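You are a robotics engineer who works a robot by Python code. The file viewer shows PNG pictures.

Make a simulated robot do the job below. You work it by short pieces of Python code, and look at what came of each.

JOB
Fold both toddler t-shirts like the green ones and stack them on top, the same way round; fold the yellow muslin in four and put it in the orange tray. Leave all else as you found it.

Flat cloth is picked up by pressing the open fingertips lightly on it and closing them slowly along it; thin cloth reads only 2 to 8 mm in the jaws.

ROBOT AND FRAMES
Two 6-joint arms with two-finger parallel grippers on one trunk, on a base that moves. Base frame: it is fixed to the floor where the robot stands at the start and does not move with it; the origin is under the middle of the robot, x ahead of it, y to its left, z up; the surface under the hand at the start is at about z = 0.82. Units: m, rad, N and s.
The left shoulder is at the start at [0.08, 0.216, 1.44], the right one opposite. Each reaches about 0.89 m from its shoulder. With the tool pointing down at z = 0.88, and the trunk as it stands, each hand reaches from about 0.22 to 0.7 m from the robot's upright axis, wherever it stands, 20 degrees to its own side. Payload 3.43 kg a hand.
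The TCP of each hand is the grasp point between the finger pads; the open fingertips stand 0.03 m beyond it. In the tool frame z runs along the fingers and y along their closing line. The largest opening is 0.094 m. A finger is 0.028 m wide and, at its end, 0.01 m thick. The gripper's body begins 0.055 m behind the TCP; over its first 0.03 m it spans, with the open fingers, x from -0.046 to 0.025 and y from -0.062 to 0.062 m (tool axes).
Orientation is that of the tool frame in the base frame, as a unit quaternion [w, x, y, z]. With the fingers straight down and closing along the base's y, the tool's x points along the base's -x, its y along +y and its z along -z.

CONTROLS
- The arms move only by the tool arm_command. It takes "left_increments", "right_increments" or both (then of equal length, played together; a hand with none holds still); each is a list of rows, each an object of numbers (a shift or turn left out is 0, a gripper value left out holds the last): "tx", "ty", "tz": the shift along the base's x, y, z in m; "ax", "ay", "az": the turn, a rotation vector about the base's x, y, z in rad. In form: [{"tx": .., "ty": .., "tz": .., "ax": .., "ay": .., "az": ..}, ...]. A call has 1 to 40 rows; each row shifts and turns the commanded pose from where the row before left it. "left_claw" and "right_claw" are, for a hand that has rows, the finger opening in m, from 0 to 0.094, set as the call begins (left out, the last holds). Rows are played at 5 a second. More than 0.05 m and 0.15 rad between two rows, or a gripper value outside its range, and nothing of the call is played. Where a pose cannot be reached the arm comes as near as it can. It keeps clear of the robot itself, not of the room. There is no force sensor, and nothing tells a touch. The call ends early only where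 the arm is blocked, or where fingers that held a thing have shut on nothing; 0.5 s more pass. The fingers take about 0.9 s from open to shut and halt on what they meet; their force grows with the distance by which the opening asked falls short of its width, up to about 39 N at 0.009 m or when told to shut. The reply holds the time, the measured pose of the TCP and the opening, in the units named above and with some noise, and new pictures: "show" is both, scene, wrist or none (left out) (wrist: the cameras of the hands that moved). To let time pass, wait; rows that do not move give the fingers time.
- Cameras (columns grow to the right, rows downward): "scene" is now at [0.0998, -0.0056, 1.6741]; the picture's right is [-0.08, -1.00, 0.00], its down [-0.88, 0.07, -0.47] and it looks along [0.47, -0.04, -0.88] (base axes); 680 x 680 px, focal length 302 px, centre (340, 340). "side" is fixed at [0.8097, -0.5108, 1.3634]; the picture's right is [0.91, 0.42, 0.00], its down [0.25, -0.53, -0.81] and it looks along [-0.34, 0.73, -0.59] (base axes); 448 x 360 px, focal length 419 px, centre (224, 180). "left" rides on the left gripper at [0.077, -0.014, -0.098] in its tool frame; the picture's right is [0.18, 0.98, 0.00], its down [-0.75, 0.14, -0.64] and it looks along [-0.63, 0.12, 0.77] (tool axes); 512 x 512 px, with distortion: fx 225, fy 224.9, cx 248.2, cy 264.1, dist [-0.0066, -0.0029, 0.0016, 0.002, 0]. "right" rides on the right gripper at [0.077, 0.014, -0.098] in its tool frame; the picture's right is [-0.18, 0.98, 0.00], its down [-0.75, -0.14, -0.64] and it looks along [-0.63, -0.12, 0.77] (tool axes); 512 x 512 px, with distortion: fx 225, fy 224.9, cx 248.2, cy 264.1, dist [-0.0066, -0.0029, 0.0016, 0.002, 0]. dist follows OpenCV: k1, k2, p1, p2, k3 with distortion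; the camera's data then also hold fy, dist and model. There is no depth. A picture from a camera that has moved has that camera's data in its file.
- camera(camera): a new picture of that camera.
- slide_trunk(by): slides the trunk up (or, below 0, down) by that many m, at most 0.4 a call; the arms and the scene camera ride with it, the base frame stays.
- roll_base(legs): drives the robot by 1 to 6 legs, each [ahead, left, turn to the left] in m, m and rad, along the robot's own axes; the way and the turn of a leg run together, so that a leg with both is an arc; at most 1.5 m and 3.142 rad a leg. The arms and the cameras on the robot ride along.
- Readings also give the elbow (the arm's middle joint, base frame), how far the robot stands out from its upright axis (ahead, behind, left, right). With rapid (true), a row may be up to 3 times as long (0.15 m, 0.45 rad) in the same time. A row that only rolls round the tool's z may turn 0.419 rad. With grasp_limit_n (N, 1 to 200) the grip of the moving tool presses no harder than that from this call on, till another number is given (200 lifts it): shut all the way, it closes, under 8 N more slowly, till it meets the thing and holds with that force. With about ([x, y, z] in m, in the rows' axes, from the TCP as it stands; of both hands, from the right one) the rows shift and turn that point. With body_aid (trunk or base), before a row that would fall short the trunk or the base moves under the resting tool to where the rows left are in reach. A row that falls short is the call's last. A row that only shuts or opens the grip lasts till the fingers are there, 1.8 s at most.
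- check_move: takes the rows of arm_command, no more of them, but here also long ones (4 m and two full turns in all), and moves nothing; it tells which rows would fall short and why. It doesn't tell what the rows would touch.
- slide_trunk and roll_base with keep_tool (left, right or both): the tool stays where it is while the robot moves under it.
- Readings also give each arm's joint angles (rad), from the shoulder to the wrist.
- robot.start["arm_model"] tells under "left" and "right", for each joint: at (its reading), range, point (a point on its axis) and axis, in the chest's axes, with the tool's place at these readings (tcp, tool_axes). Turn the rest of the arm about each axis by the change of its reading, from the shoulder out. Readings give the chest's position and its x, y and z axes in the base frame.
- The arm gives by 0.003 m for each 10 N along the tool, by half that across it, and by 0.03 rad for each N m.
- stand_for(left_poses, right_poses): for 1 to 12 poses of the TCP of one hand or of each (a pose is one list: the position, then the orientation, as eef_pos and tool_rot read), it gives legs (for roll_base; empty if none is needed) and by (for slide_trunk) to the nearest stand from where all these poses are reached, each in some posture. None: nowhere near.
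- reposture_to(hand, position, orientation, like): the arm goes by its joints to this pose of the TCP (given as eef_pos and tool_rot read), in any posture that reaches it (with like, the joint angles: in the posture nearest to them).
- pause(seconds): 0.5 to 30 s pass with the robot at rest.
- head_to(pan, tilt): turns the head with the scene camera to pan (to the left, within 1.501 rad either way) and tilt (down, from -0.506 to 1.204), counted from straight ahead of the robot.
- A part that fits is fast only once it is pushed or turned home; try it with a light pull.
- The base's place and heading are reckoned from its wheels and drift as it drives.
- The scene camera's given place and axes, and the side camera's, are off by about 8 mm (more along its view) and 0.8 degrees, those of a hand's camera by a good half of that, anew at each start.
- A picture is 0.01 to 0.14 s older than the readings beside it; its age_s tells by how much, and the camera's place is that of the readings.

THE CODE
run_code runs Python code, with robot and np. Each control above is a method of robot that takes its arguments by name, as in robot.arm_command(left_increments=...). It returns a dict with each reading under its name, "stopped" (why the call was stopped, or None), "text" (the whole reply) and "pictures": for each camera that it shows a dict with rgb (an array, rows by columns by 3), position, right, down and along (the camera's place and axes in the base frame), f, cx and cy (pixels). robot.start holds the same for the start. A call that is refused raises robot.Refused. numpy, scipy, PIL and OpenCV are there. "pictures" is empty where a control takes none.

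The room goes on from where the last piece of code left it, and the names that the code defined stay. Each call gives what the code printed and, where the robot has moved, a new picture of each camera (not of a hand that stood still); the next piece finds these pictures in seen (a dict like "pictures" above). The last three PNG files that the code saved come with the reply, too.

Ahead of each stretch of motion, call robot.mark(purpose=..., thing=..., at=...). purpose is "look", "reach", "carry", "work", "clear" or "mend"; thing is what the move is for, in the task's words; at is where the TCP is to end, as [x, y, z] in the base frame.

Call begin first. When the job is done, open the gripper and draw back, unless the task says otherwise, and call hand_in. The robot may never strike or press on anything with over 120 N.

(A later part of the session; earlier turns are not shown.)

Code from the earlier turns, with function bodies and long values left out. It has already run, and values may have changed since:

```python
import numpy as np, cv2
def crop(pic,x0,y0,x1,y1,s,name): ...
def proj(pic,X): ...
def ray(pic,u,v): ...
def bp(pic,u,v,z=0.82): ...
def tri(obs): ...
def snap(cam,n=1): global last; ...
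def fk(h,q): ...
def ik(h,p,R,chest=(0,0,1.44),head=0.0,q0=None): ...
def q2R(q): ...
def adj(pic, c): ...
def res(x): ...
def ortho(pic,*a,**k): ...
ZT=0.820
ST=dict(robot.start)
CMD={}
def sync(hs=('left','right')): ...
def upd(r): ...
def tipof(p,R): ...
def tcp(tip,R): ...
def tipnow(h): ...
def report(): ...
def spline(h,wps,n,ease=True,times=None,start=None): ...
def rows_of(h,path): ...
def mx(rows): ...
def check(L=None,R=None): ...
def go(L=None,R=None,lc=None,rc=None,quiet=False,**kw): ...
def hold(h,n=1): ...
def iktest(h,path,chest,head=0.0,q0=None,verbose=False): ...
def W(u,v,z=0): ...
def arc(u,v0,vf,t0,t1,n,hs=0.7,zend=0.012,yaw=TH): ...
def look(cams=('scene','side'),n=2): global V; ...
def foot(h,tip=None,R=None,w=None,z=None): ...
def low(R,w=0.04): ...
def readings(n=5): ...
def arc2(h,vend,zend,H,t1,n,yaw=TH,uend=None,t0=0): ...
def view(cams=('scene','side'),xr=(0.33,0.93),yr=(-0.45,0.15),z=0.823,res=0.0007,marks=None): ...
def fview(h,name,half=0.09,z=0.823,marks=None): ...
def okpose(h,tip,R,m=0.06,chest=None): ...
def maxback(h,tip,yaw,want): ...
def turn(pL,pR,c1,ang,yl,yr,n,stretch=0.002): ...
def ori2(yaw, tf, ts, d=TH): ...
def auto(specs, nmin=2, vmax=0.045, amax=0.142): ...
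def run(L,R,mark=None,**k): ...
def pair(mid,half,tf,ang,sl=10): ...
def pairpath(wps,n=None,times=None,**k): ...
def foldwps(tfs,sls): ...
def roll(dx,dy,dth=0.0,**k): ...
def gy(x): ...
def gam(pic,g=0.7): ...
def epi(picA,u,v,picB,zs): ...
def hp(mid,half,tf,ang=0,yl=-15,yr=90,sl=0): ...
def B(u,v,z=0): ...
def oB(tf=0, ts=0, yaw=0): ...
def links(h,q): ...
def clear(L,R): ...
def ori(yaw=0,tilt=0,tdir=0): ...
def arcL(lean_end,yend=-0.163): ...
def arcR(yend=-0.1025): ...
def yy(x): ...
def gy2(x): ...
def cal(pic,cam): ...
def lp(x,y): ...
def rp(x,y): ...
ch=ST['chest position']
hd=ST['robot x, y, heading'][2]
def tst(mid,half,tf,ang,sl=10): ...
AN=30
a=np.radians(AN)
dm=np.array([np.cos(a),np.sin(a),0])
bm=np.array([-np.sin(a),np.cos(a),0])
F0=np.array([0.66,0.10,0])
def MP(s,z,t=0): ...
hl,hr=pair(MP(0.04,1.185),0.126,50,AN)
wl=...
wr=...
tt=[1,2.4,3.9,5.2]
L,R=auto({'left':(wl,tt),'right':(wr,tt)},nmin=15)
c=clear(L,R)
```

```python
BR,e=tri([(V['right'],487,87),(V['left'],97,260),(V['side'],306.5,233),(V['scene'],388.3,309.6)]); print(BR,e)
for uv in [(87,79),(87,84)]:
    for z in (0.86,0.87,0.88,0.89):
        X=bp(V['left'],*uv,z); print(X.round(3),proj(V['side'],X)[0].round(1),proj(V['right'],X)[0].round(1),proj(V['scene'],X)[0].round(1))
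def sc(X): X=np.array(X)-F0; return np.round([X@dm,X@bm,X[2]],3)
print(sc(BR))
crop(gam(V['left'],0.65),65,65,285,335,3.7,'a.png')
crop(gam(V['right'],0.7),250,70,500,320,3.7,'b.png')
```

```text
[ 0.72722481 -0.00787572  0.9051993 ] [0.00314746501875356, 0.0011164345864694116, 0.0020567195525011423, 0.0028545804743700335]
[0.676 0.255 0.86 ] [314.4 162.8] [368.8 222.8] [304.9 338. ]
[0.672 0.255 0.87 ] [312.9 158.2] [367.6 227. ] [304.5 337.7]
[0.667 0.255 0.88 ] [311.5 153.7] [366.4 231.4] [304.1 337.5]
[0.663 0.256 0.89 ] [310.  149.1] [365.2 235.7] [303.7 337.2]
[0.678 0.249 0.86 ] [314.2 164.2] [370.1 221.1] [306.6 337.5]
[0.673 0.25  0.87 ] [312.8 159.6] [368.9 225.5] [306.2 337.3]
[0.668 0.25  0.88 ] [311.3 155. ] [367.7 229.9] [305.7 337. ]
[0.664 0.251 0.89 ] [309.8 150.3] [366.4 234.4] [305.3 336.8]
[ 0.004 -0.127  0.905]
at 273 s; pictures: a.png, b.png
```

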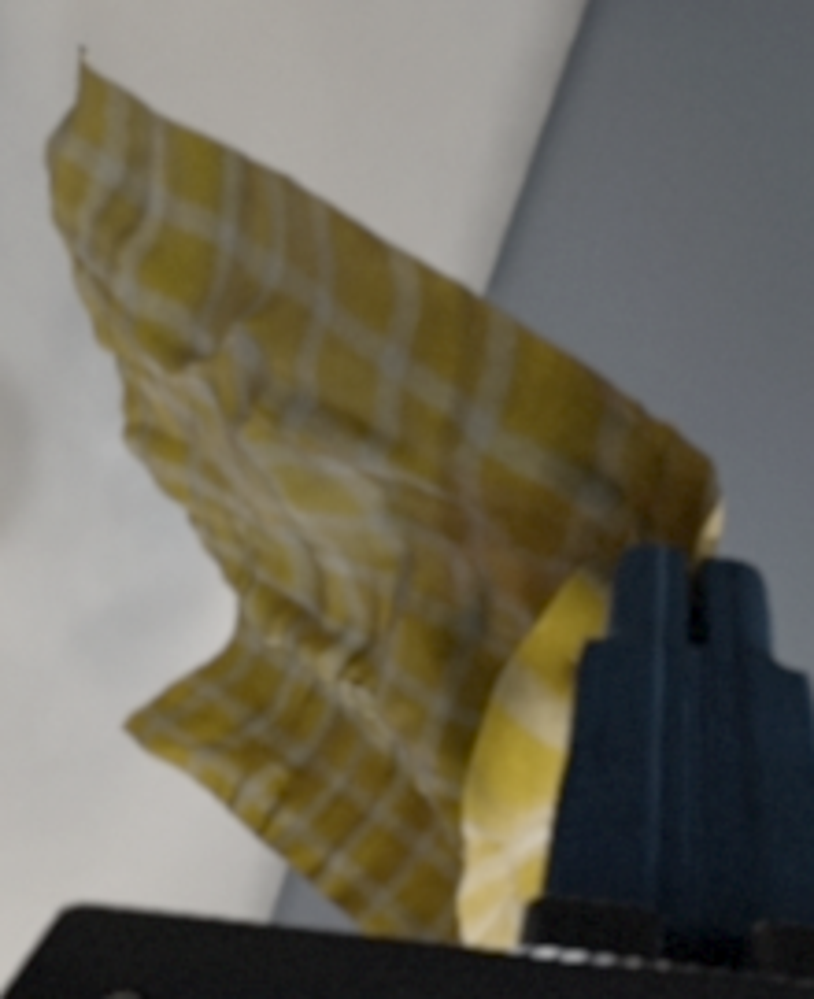

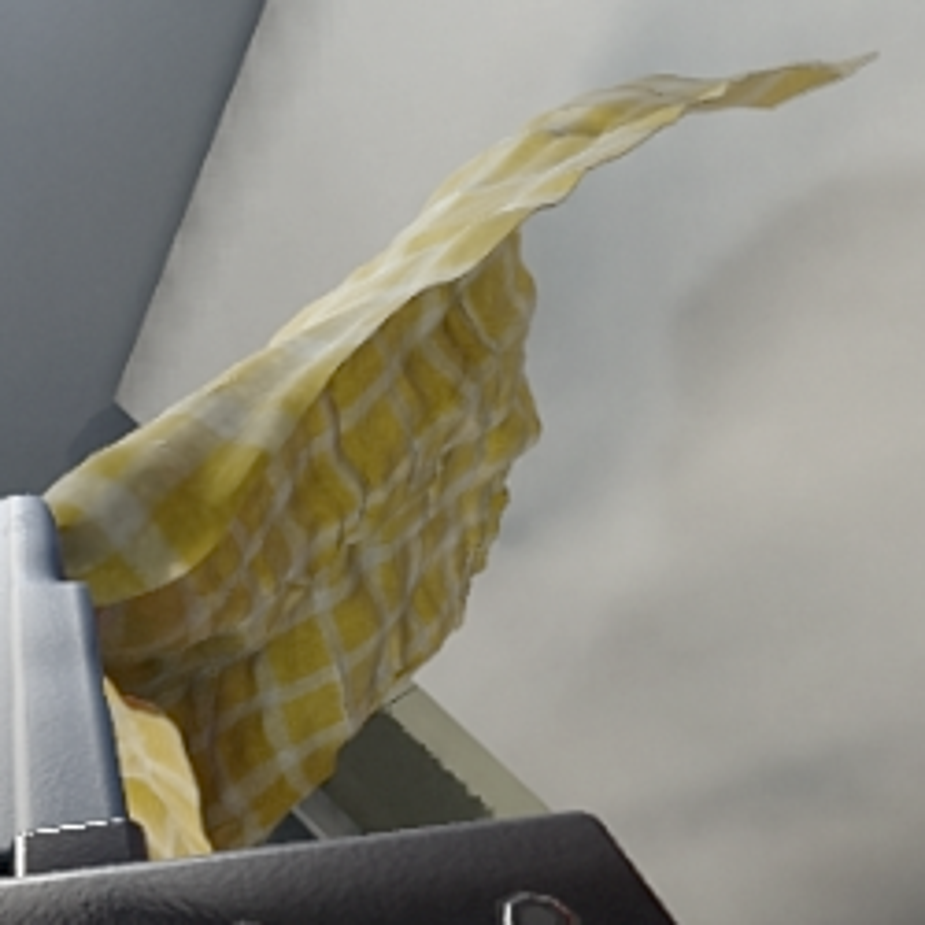

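```python
F0=np.array([0.66,0.10,0])-0.01*bm
pts=[(-0.03,1.118,44,0.132),(-0.018,1.092,41,0.133),(0.04,1.052,38,0.134),(0.105,1.003,35,0.134),(0.15,0.958,32,0.134)]
wps=[(MP(s,z),hf,tf,AN,10) for s,z,tf,hf in pts]
L,R=pairpath(wps,n=19,times=[3.0,4.0,5.9,7.9,9.6])
c=clear(L,R); print(len(L),c.min()); assert c.min()>0.005
r=run(L,R,('work','yellow muslin, lay the first half'))
look(('scene','side','left','right'),2)
crop(gam(V['side'],0.9),200,60,448,300,3.8,'a.png')
ortho(V['scene'],'b.png',xr=(0.48,0.92),yr=(-0.12,0.34),z=0.823,res=0.0006)
```

```text
19 0.127
{'left_increments': (np.float64(0.026), np.float64(0.032)), 'right_increments': (np.float64(0.026), np.float64(0.032))}
every row is in reach
left tip [0.729  0.2839 0.9573] err mm [ 1.   1.4 -0.8] rot err 0.006 w 0.0015 q [-0.368, 0.213, 0.0, 1.662, -0.309, -1.372, -0.752]
right tip [0.8627 0.0508 0.9581] err mm [0.8 0.4 0. ] rot err 0.004 w 0.0019 q [0.049, 0.663, 0.0, 0.955, 0.464, -1.253, -2.25]
t 279.5 stopped None chest [0.1239, 0.1912, 1.4395] base [0.1214, 0.1934, 0.013]
at 280 s; pictures: scene, right, left, side, a.png, b.png
```

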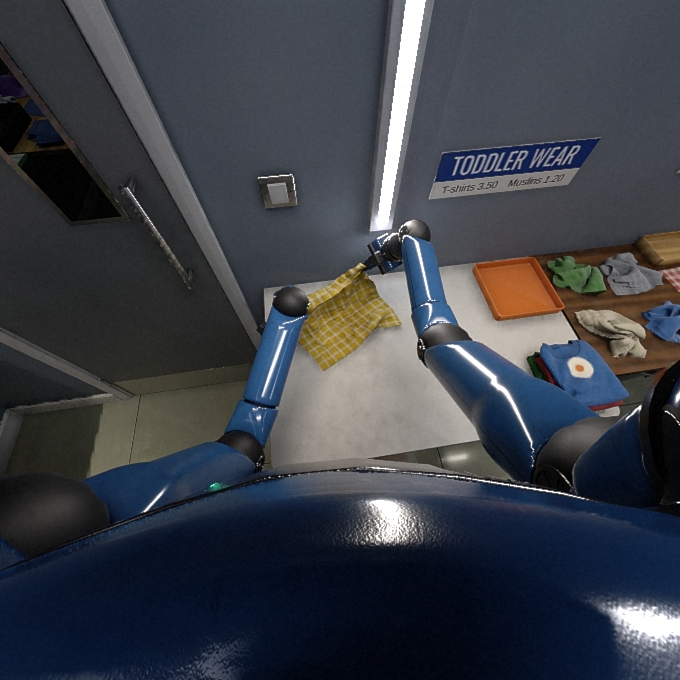

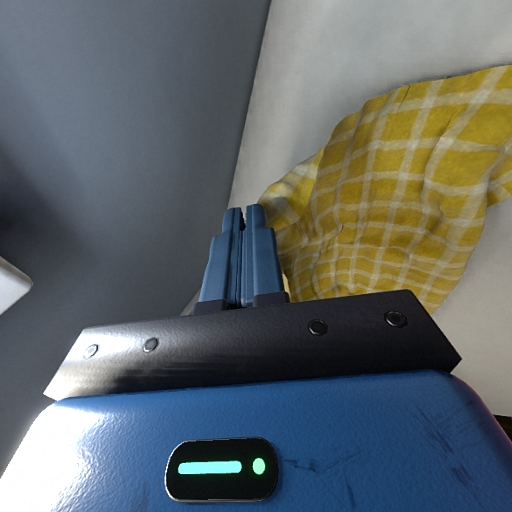

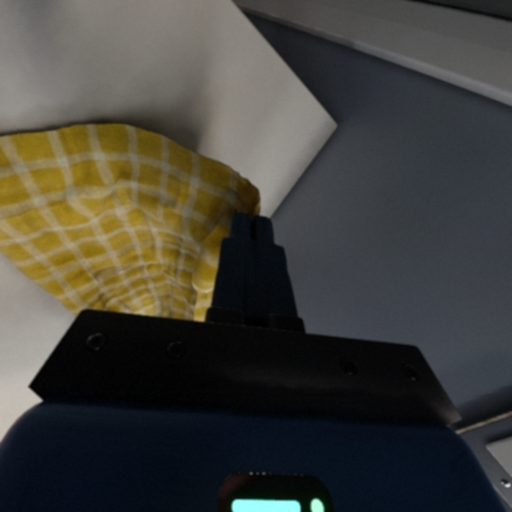

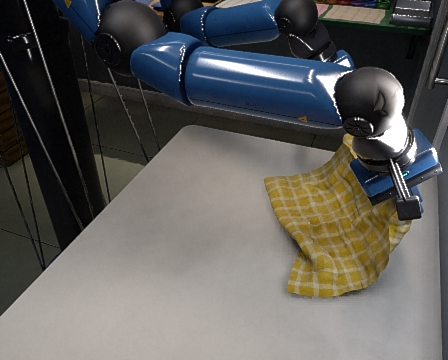

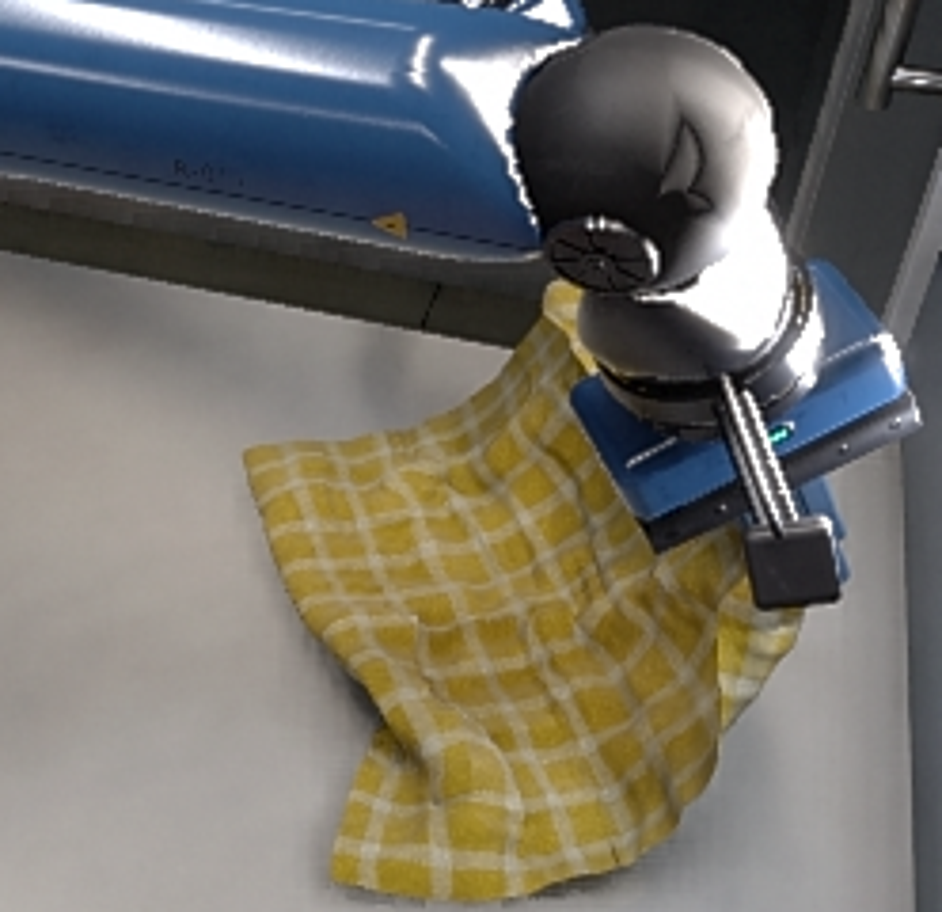

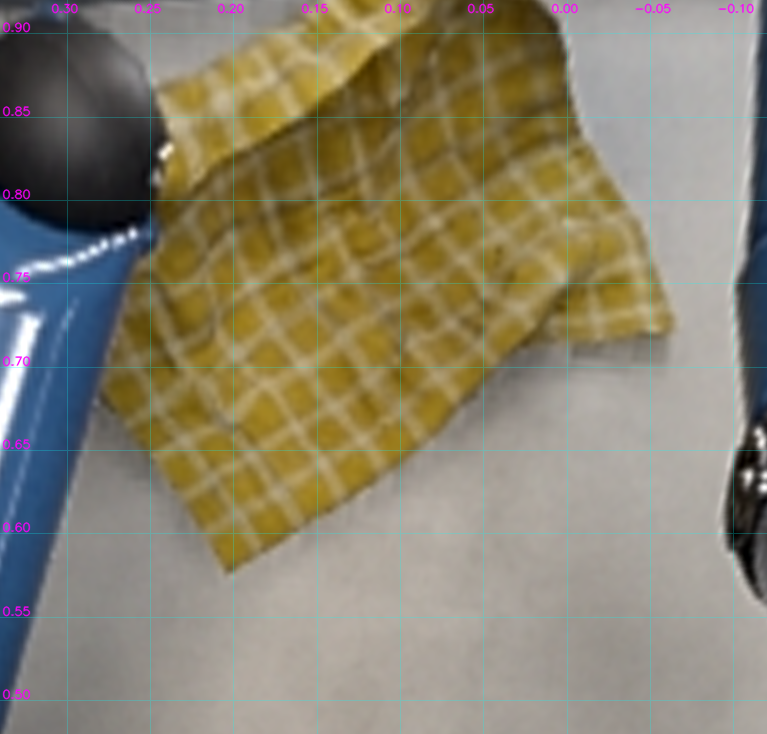

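```python
look(('scene','side'),6)
cl,e=tri([(V['side'],200+245/3.8-0.4,60+451/3.8-0.4),(V['scene'],323.5,370)]); print(cl,e,sc(cl))
cr,e=tri([(V['side'],200+331/3.8-0.4,60+882/3.8-0.4),(V['scene'],401,325)]); print(cr,e,sc(cr))
for X in (bp(V['side'],264,178.3,0.823),bp(V['side'],286.7,291.7,0.823)): print(X,sc(X))
ortho(V['side'],'a.png',xr=(0.52,0.92),yr=(-0.10,0.32),z=0.824,res=0.0005)
```

```text
[0.58195007 0.20516866 0.82218992] [0.0015835994381880809, 0.0015835994381880312] [-0.015  0.14   0.822]
[ 0.72184389 -0.0624712   0.81981154] [0.00016906034724622346, 0.00016906034724629624] [-0.028 -0.162  0.82 ]
[0.58318638 0.20550742 0.823     ] [-0.014  0.14   0.823]
[ 0.7222405 -0.0651713  0.823    ] [-0.029 -0.164  0.823]
at 280 s; pictures: a.png
```

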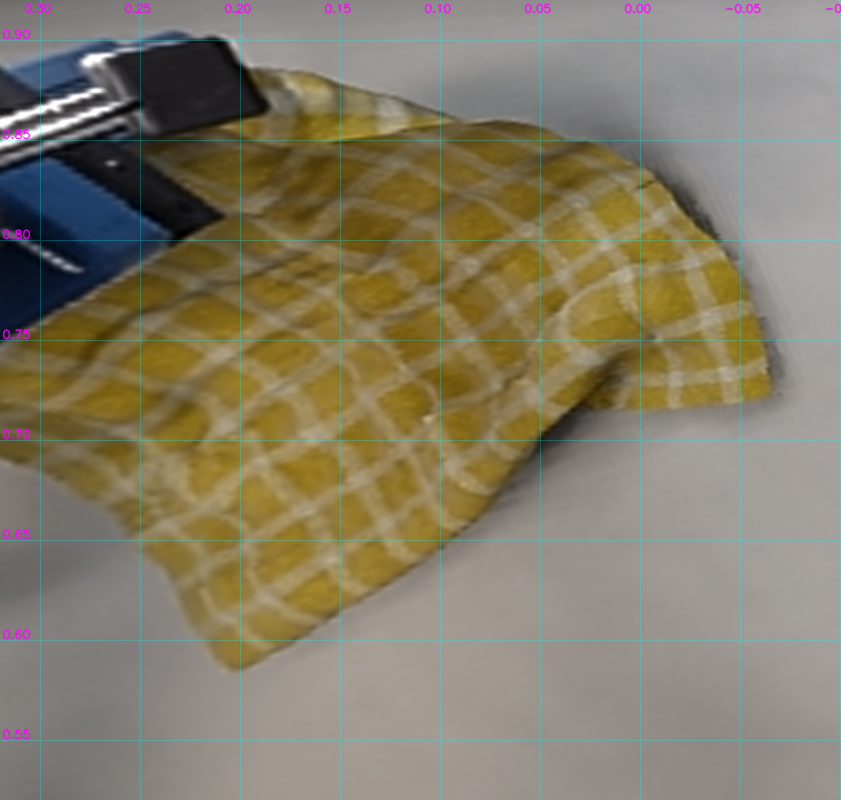

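```python
pts=[(0.112,0.948,-0.005,33,0.136,29),(0.06,0.922,-0.011,35,0.138,27.5),(0.022,0.882,-0.016,37,0.139,26.3),(0.005,0.85,-0.018,38,0.14,25.7),(0.002,0.836,-0.019,38,0.14,25.5)]
wps=[(MP(s,z,t),hf,tf,an,10) for s,z,t,tf,hf,an in pts]
L,R=pairpath(wps,n=11)
c=clear(L,R); print(len(L),c.min()); assert c.min()>0.005
r=run(L,R,('work','yellow muslin, first fold'))
look(('scene','side','left','right'),2)
crop(gam(V['side'],0.9),200,100,448,340,3.8,'a.png')
ortho(V['scene'],'b.png',xr=(0.48,0.92),yr=(-0.12,0.34),z=0.825,res=0.0006)
```

```text
11 0.169
{'left_increments': (np.float64(0.023), np.float64(0.017)), 'right_increments': (np.float64(0.025), np.float64(0.017))}
every row is in reach
left tip [0.6163 0.2033 0.8354] err mm [ 0.3  1.2 -0.6] rot err 0.005 w 0.0015 q [-0.714, 0.002, 0.0, 1.499, -0.574, -1.087, -0.314]
right tip [ 0.7369 -0.0502  0.8359] err mm [ 0.4  0.3 -0.1] rot err 0.004 w 0.0019 q [0.297, 0.26, 0.0, 1.173, 0.639, -1.119, -2.557]
t 282.1 stopped None chest [0.1238, 0.191, 1.4395] base [0.1214, 0.1934, 0.013]
at 282 s; pictures: scene, right, left, side, a.png, b.png
```

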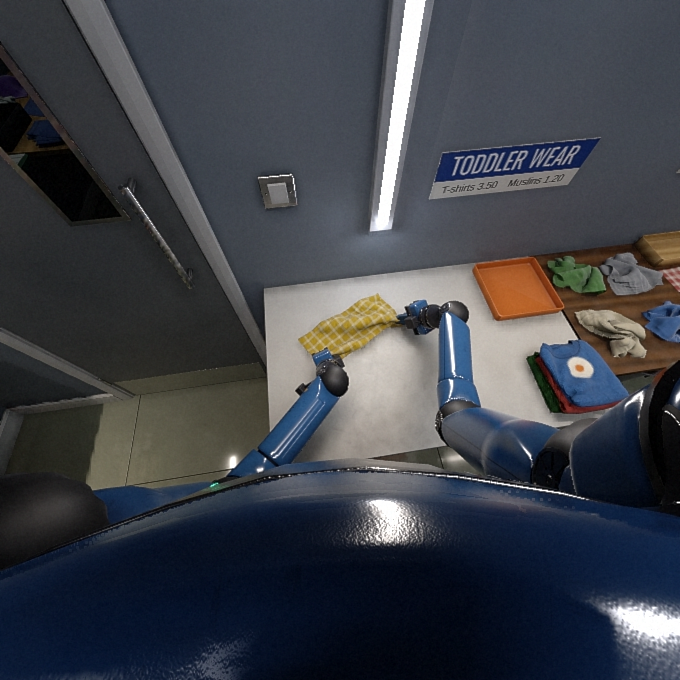

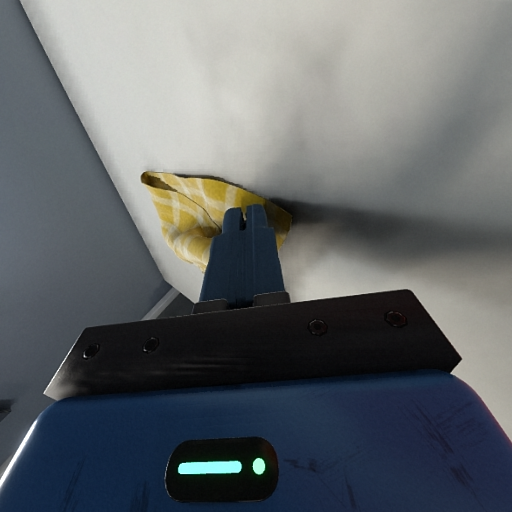

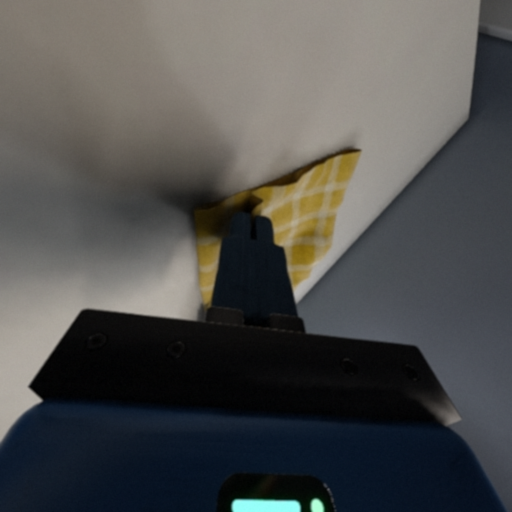

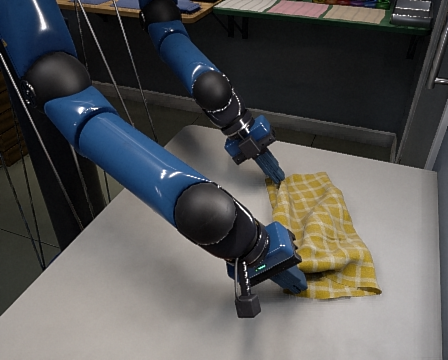

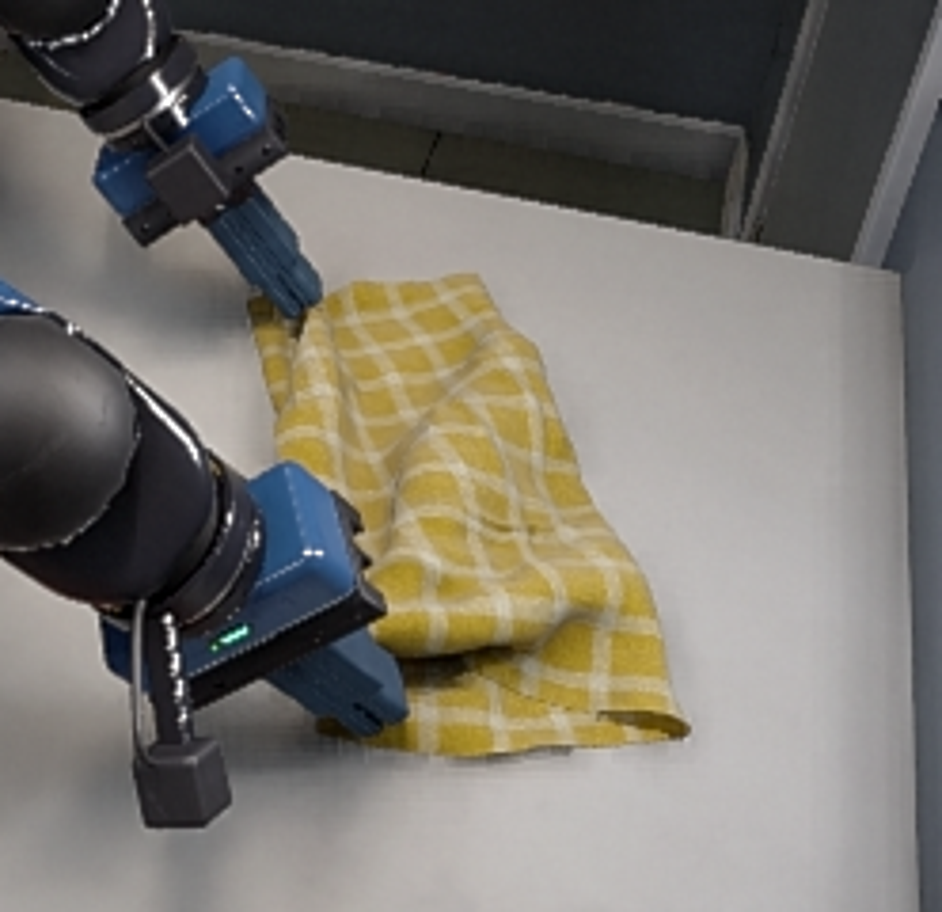

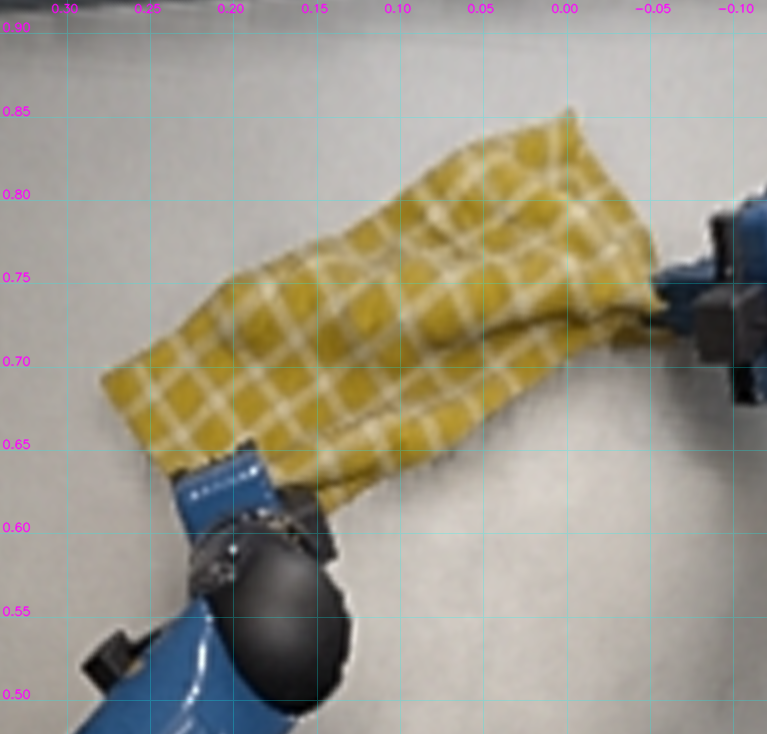

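```python
look(('left','right'),5)
crop(gam(V['left'],0.6),175,130,375,330,4.5,'a.png')
crop(gam(V['right'],0.7),125,140,325,300,4.5,'b.png')
for h,uvs in (('left',[(194,210),(361,150),(263,200)]),('right',[(293,212),(141,176)])):
    for uv in uvs:
        print(h,uv,sc(bp(V[h],*uv,0.823)),sc(bp(V[h],*uv,0.832)))
print(sc(tipnow('left')),sc(tipnow('right')))
```

```text
left (194, 210) [-0.016  0.144  0.823] [-0.02   0.152  0.832]
left (361, 150) [0.135 0.148 0.823] [0.116 0.156 0.832]
left (263, 200) [0.035 0.132 0.823] [0.026 0.142 0.832]
right (293, 212) [-0.034 -0.165  0.823] [-0.04  -0.173  0.832]
right (141, 176) [ 0.132 -0.171  0.823] [ 0.11  -0.178  0.832]
[0.013 0.121 0.836] [-0.009 -0.159  0.836]
at 282 s; pictures: a.png, b.png
```

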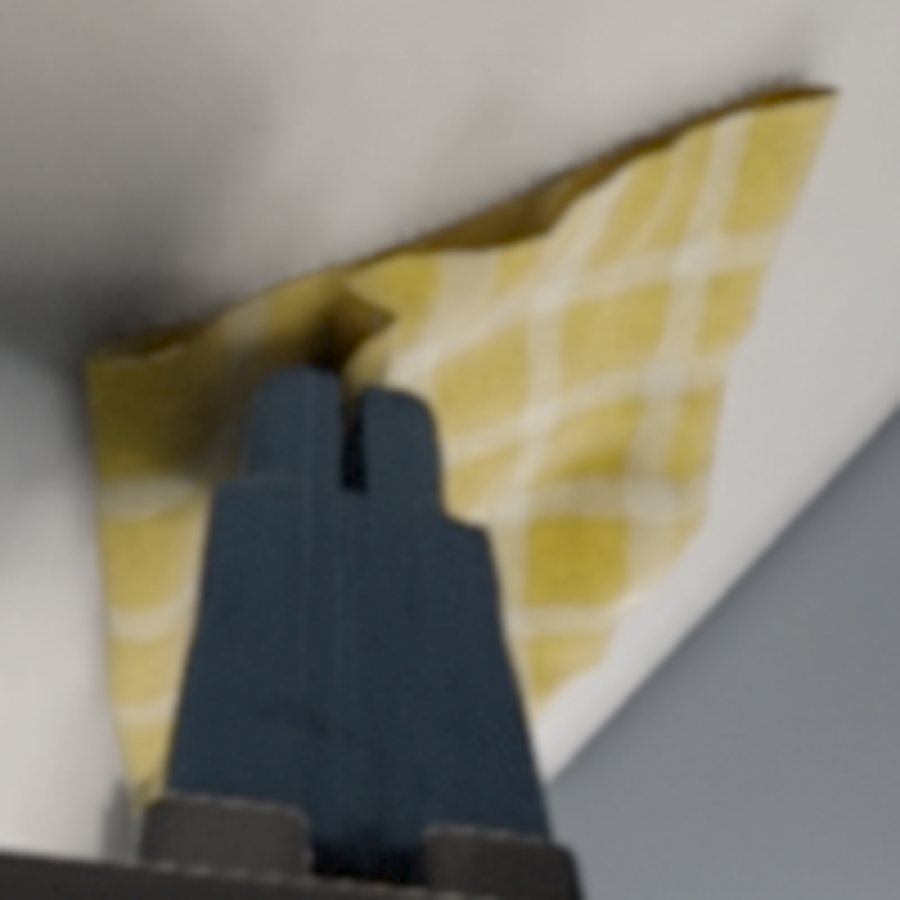

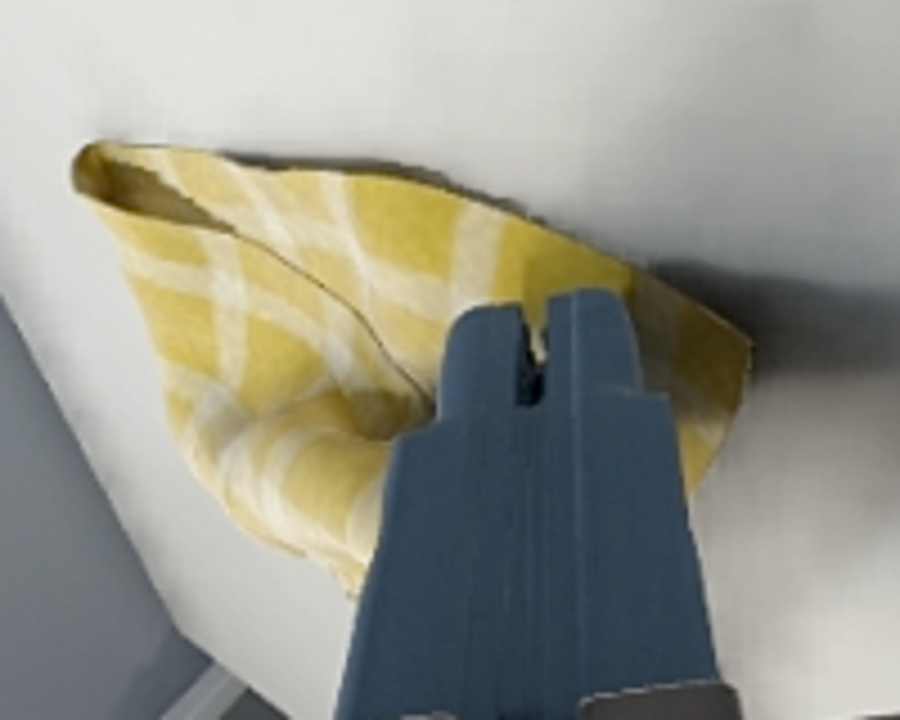

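```python
RLc,RRc=CMD['left'][1],CMD['right'][1]
pl=MP(0.010,0.835,0.122); pr=MP(-0.022,0.835,-0.175)
L=spline('left',[(pl,RLc)],3); R=spline('right',[(pr,RRc)],3)
r=run(L,R,('work','yellow muslin, first fold','right'))
look(('scene','side','left','right'),2)
crop(gam(V['side'],0.9),200,100,448,340,3.8,'a.png')
crop(gam(V['right'],0.7),110,140,325,300,4.2,'b.png')
```

```text
{'left_increments': (np.float64(0.001), np.float64(0.0)), 'right_increments': (np.float64(0.009), np.float64(0.0))}
every row is in reach
left tip [0.6131 0.2024 0.834 ] err mm [ 0.4  0.5 -1. ] rot err 0.005 w 0.0015 q [-0.721, -0.003, 0.0, 1.499, -0.578, -1.087, -0.305]
right tip [ 0.733  -0.0702  0.8351] err mm [-0.4  0.9  0.1] rot err 0.003 w 0.0019 q [0.344, 0.271, 0.0, 1.155, 0.651, -1.141, -2.601]
t 283.1 stopped None chest [0.1235, 0.191, 1.4395] base [0.1214, 0.1934, 0.013]
at 283 s; pictures: scene, right, left, side, a.png, b.png
```

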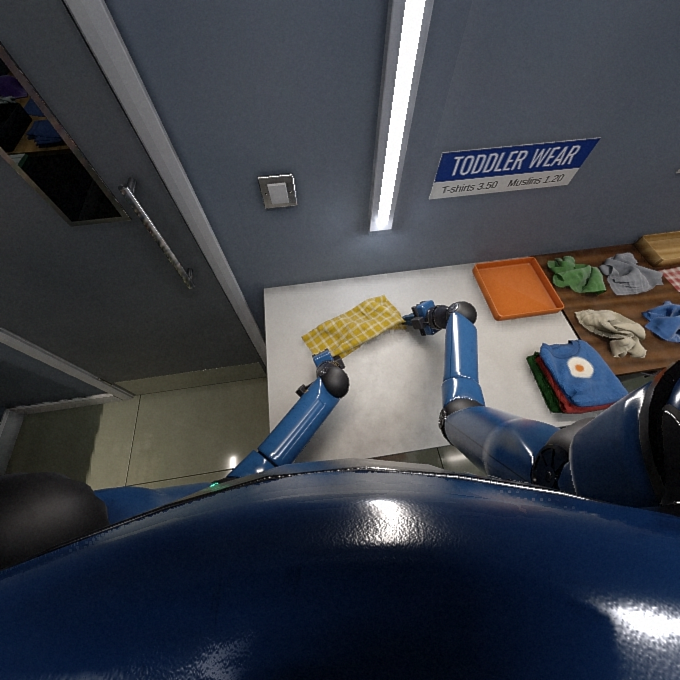

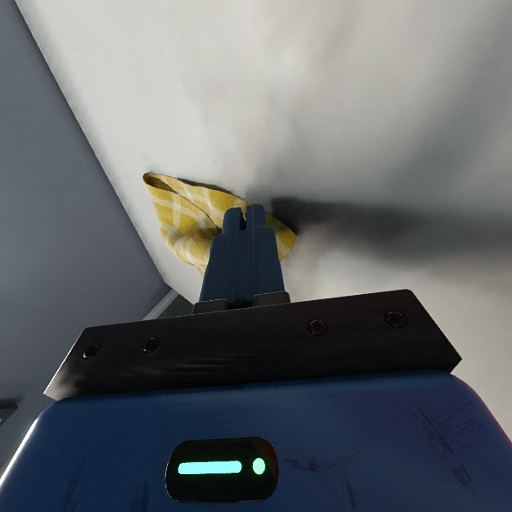

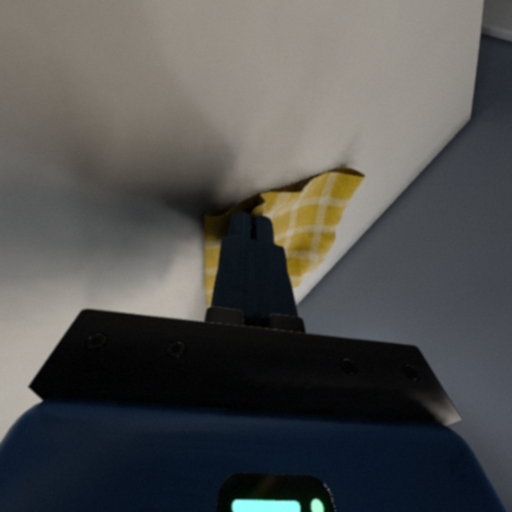

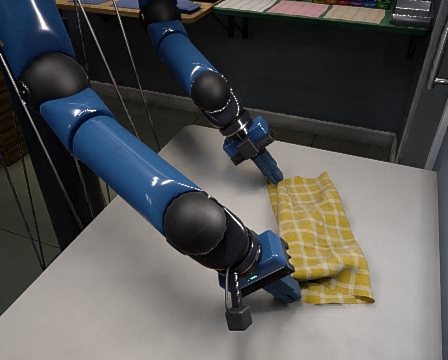

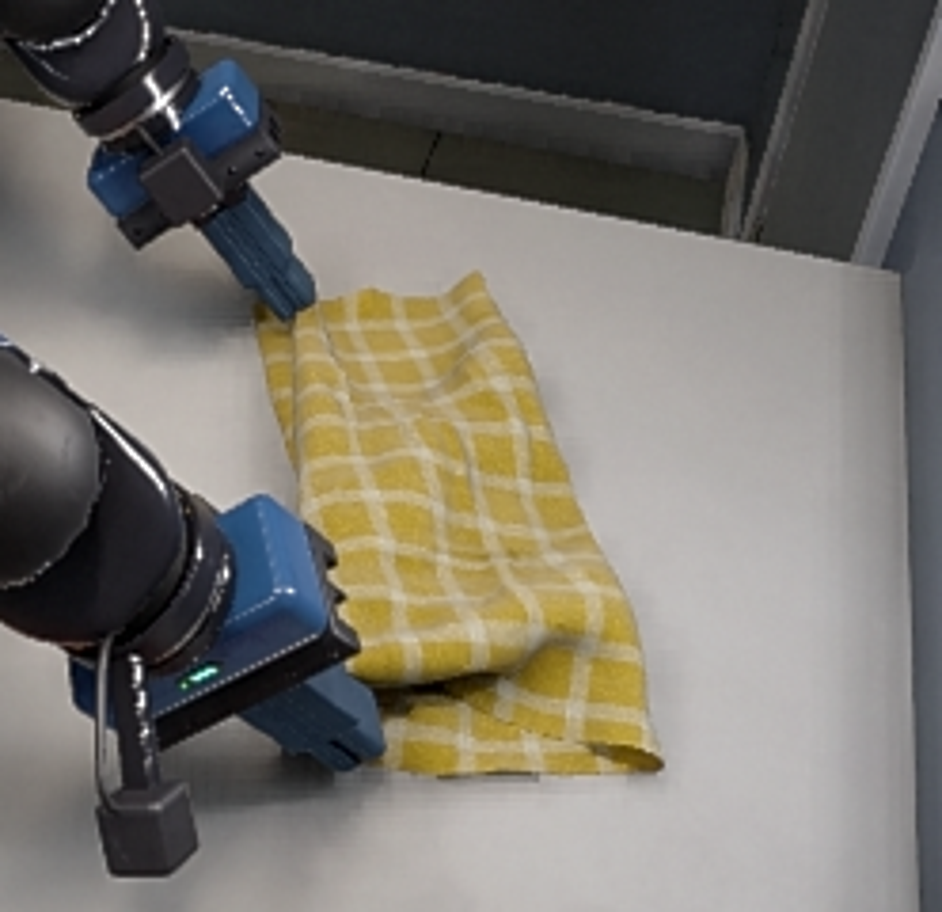

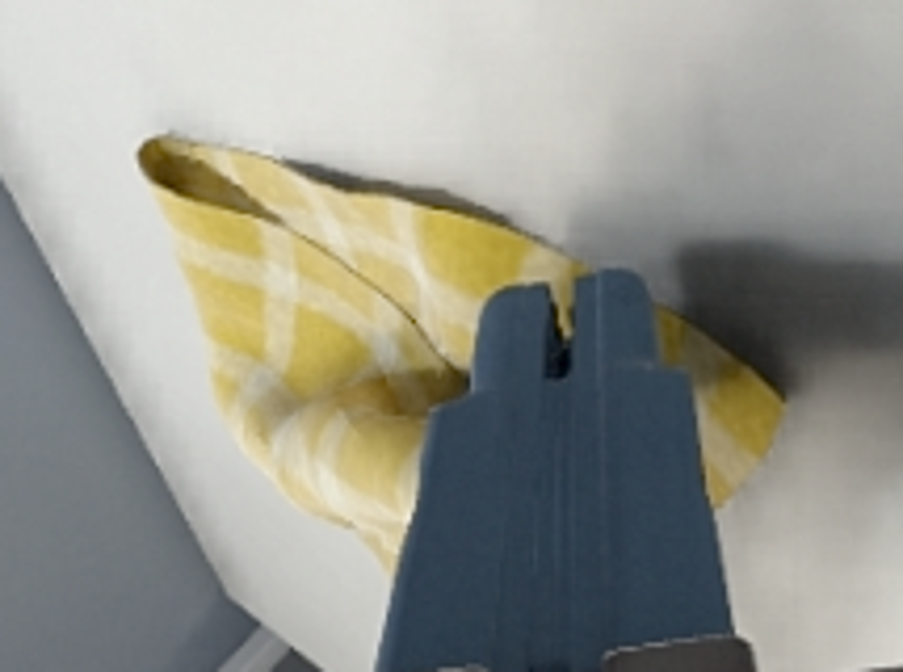

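```python
def PO(h,tf,ang,sl=10): return pair((0,0,0),0.1,tf,ang,sl)[0 if h=='left' else 1][1]
hl,hr=pair(MP(0.048,0.872,0.105),0.056,0,AN-90,7)
wl=[(MP(0.005,0.839,0.123),PO('left',36,25.5)),(MP(-0.025,0.84,0.128),PO('left',27,25)),(MP(-0.035,0.865,0.135),PO('left',17,15)),(MP(0.04,0.885,0.13),PO('left',6,-22,9)),hl]
wr=[(MP(-0.026,0.839,-0.178),PO('right',36,25.5)),(MP(-0.048,0.84,-0.192),PO('right',27,25)),(MP(-0.06,0.868,-0.17),PO('right',17,15)),(MP(-0.04,0.888,-0.04),PO('right',6,-22,9)),hr]
tt=[1.0,2.4,3.9,6.8,9.6]
L,R=auto({'left':(wl,tt),'right':(wr,tt)},nmin=14)
c=clear(L,R); print(len(L),c); assert c.min()>0.005
r=run(L,R,('clear','yellow muslin'),lc=0.022,rc=0.022)
look(('scene','side','left','right'),3)
crop(gam(V['side'],0.9),200,100,448,340,3.8,'a.png')
ortho(V['scene'],'b.png',xr=(0.48,0.92),yr=(-0.12,0.34),z=0.825,res=0.0006)
```

```text
20 [0.18  0.18  0.18  0.18  0.179 0.18  0.187 0.197 0.205 0.213 0.189 0.158
 0.131 0.107 0.087 0.073 0.064 0.059 0.042 0.027]
{'left_increments': (np.float64(0.022), np.float64(0.139)), 'right_increments': (np.float64(0.033), np.float64(0.14))}
every row is in reach
left tip [0.7029 0.2355 0.8715] err mm [ 0.4  1.2 -0.5] rot err 0.001 w 0.0217 q [-0.3, 0.599, 0.0, 0.913, 0.089, -1.595, -2.327]
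right tip [0.6058 0.1795 0.8725] err mm [0.3 1.3 0.5] rot err 0.003 w 0.0217 q [-0.457, 0.182, 0.0, 1.555, 0.005, -1.618, -0.059]
t 287.7 stopped None chest [0.1234, 0.1911, 1.4395] base [0.1214, 0.1934, 0.013]
at 288 s; pictures: scene, right, left, side, a.png, b.png
```

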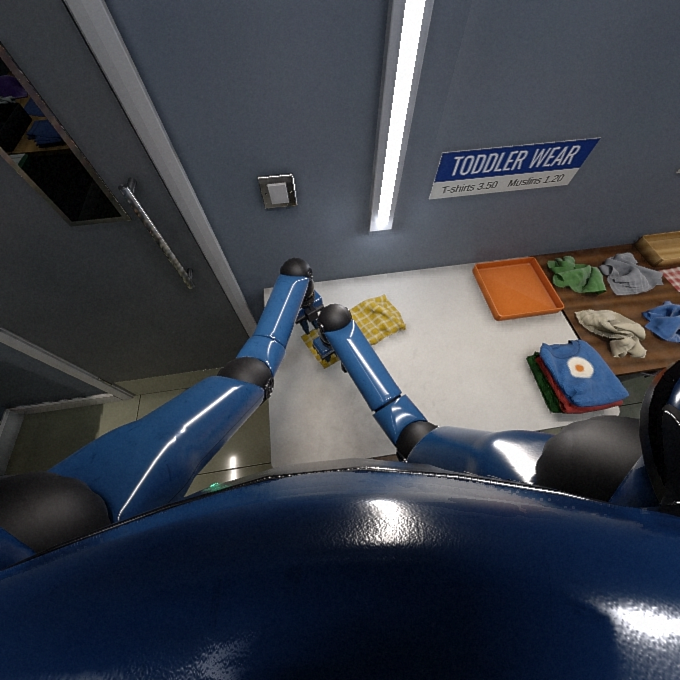

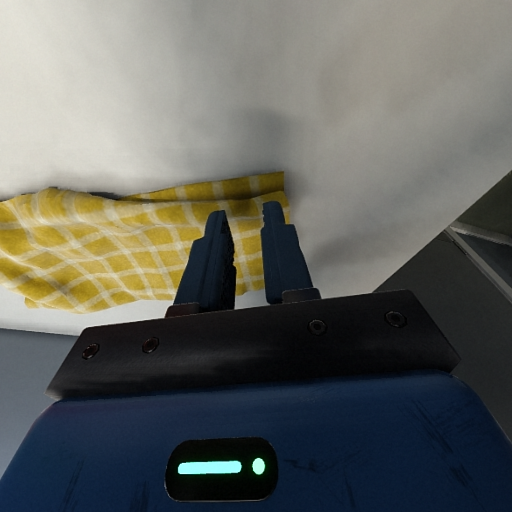

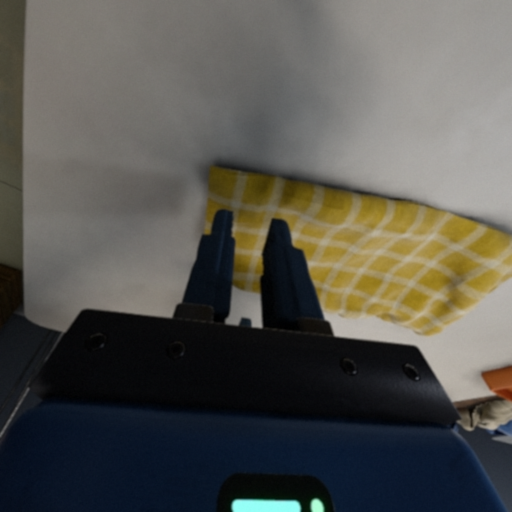

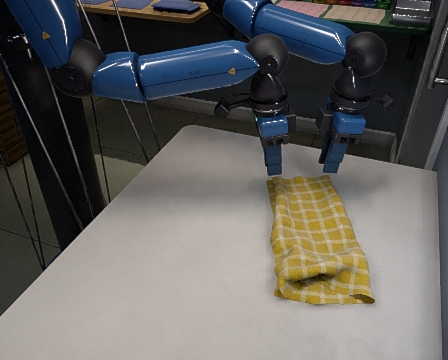

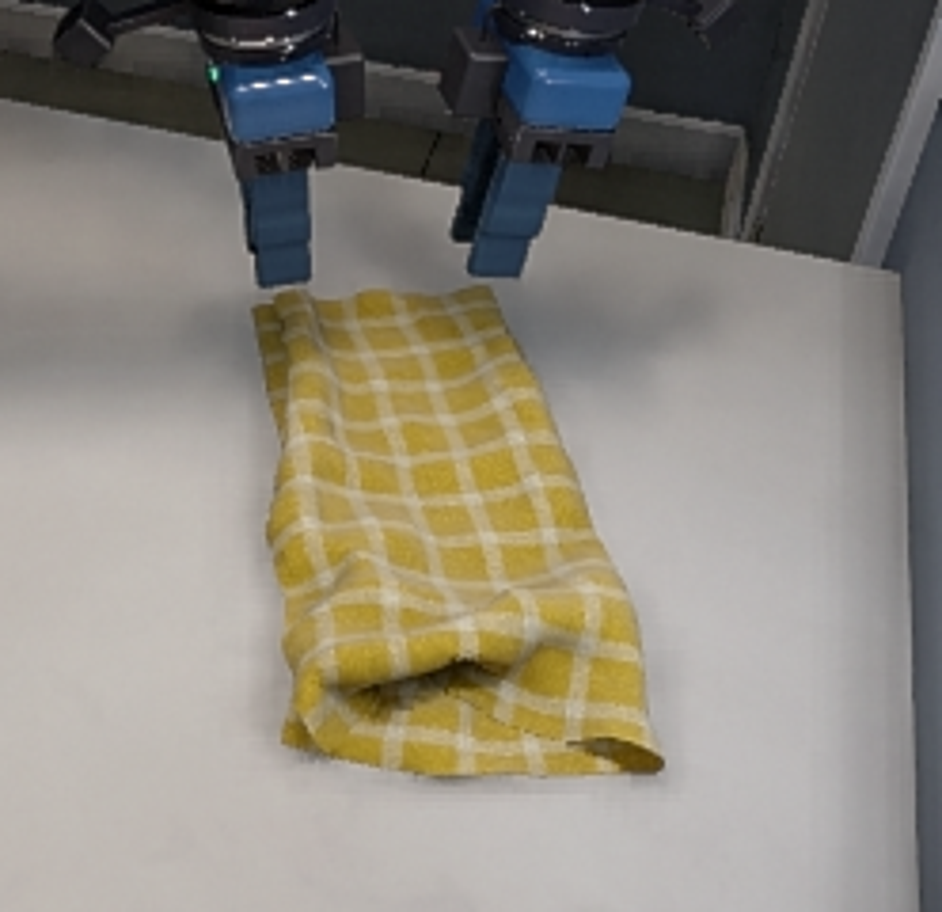

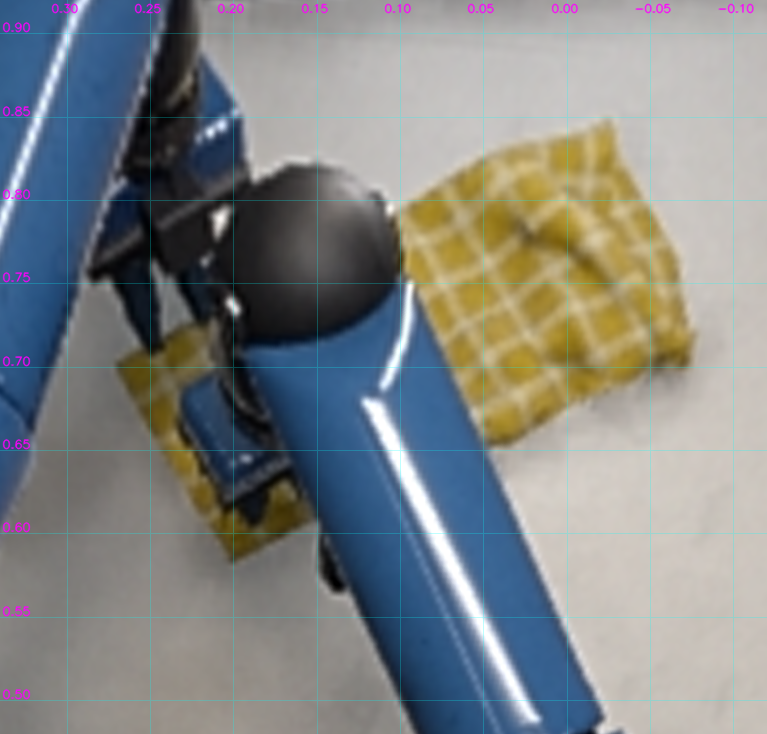

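```python
ortho(gam(V['left'],0.7),'a.png',xr=(0.62,0.78),yr=(0.16,0.32),z=0.823,res=0.00022,grid=0.02,marks=foot('left'))
ortho(gam(V['right'],0.8),'b.png',xr=(0.54,0.70),yr=(0.10,0.26),z=0.823,res=0.00022,grid=0.02,marks=foot('right'))
look(('side',),10); crop(gam(V['side'],0.85),262,245,388,315,7.5,'c.png')
```

```text
at 288 s; pictures: a.png, b.png, c.png
```

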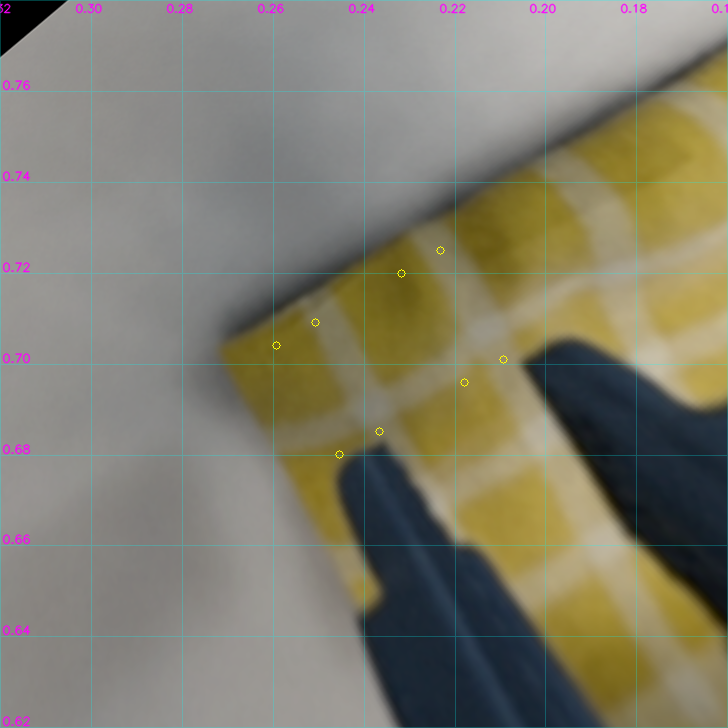

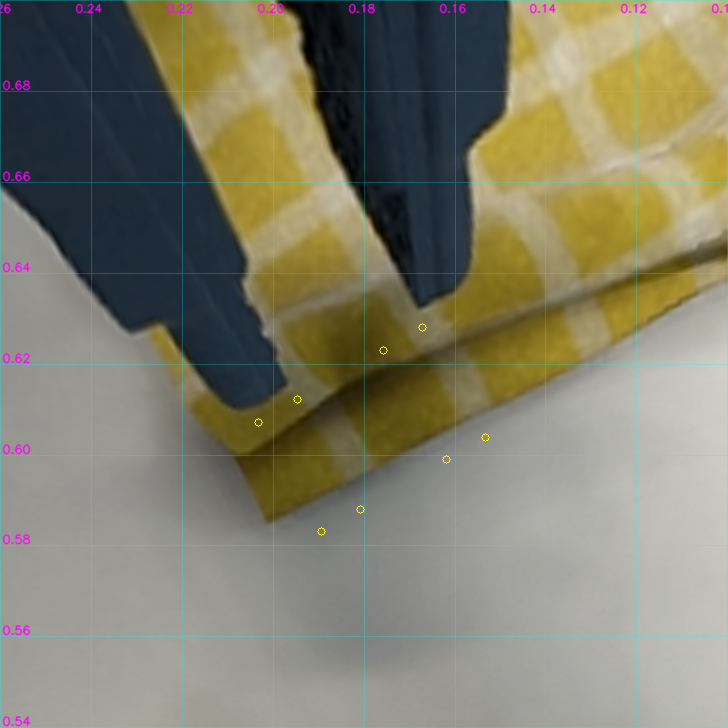

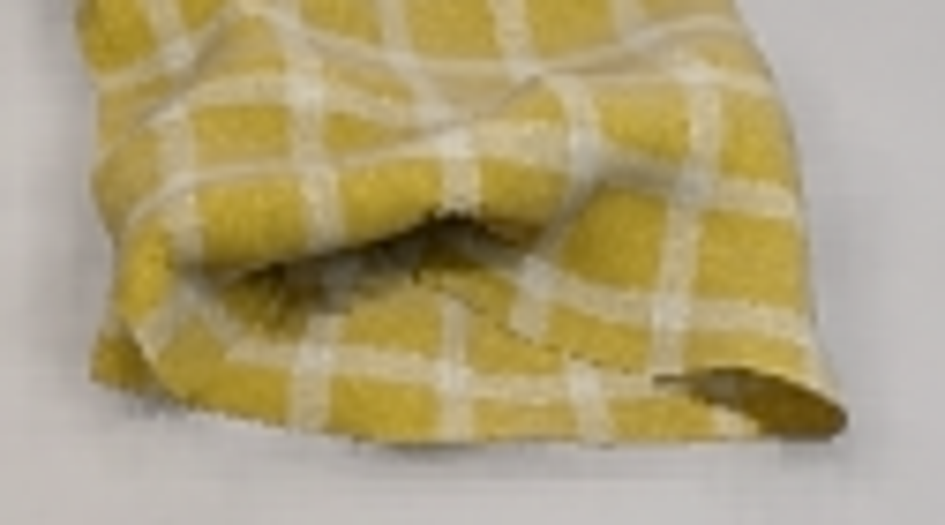

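```python
A2=AN-90; SL=8; HF=0.045
zz=ZT-0.0003+low(pair((0,0,0),HF,0,A2,SL)[0][1],0.028)
m=MP(0.0625,zz,0.114)
L0,R0=pairpath([(m+[0,0,0.018],HF+0.001,0,A2,SL),(m,HF,0,A2,SL)],n=5)
c=clear(L0,R0); print(c); assert c.min()>0.005
r=run(L0,R0,('reach','yellow muslin, end of the strip'),lc=0.028,rc=0.028)
look(('left','right'),3)
ortho(gam(V['left'],0.7),'a.png',xr=(0.64,0.76),yr=(0.18,0.30),z=0.823,res=0.00017,grid=0.02,marks=foot('left'))
ortho(gam(V['right'],0.8),'b.png',xr=(0.56,0.68),yr=(0.13,0.25),z=0.823,res=0.00017,grid=0.02,marks=foot('right'))
```

```text
[0.023 0.019 0.017 0.017 0.018]
{'left_increments': (np.float64(0.013), np.float64(0.007)), 'right_increments': (np.float64(0.014), np.float64(0.006))}
every row is in reach
left tip [0.7016 0.245  0.8231] err mm [0.5 1.2 1.4] rot err 0.004 w 0.0277 q [-0.278, 0.672, 0.0, 0.616, 0.101, -1.391, -2.368]
right tip [0.6233 0.1996 0.824 ] err mm [0.2 0.9 2.3] rot err 0.006 w 0.0277 q [-0.48, 0.25, 0.0, 1.307, 0.002, -1.421, -0.037]
t 289.2 stopped None chest [0.1223, 0.191, 1.4396] base [0.1214, 0.1934, 0.013]
at 289 s; pictures: scene, right, left, side, a.png, b.png
```

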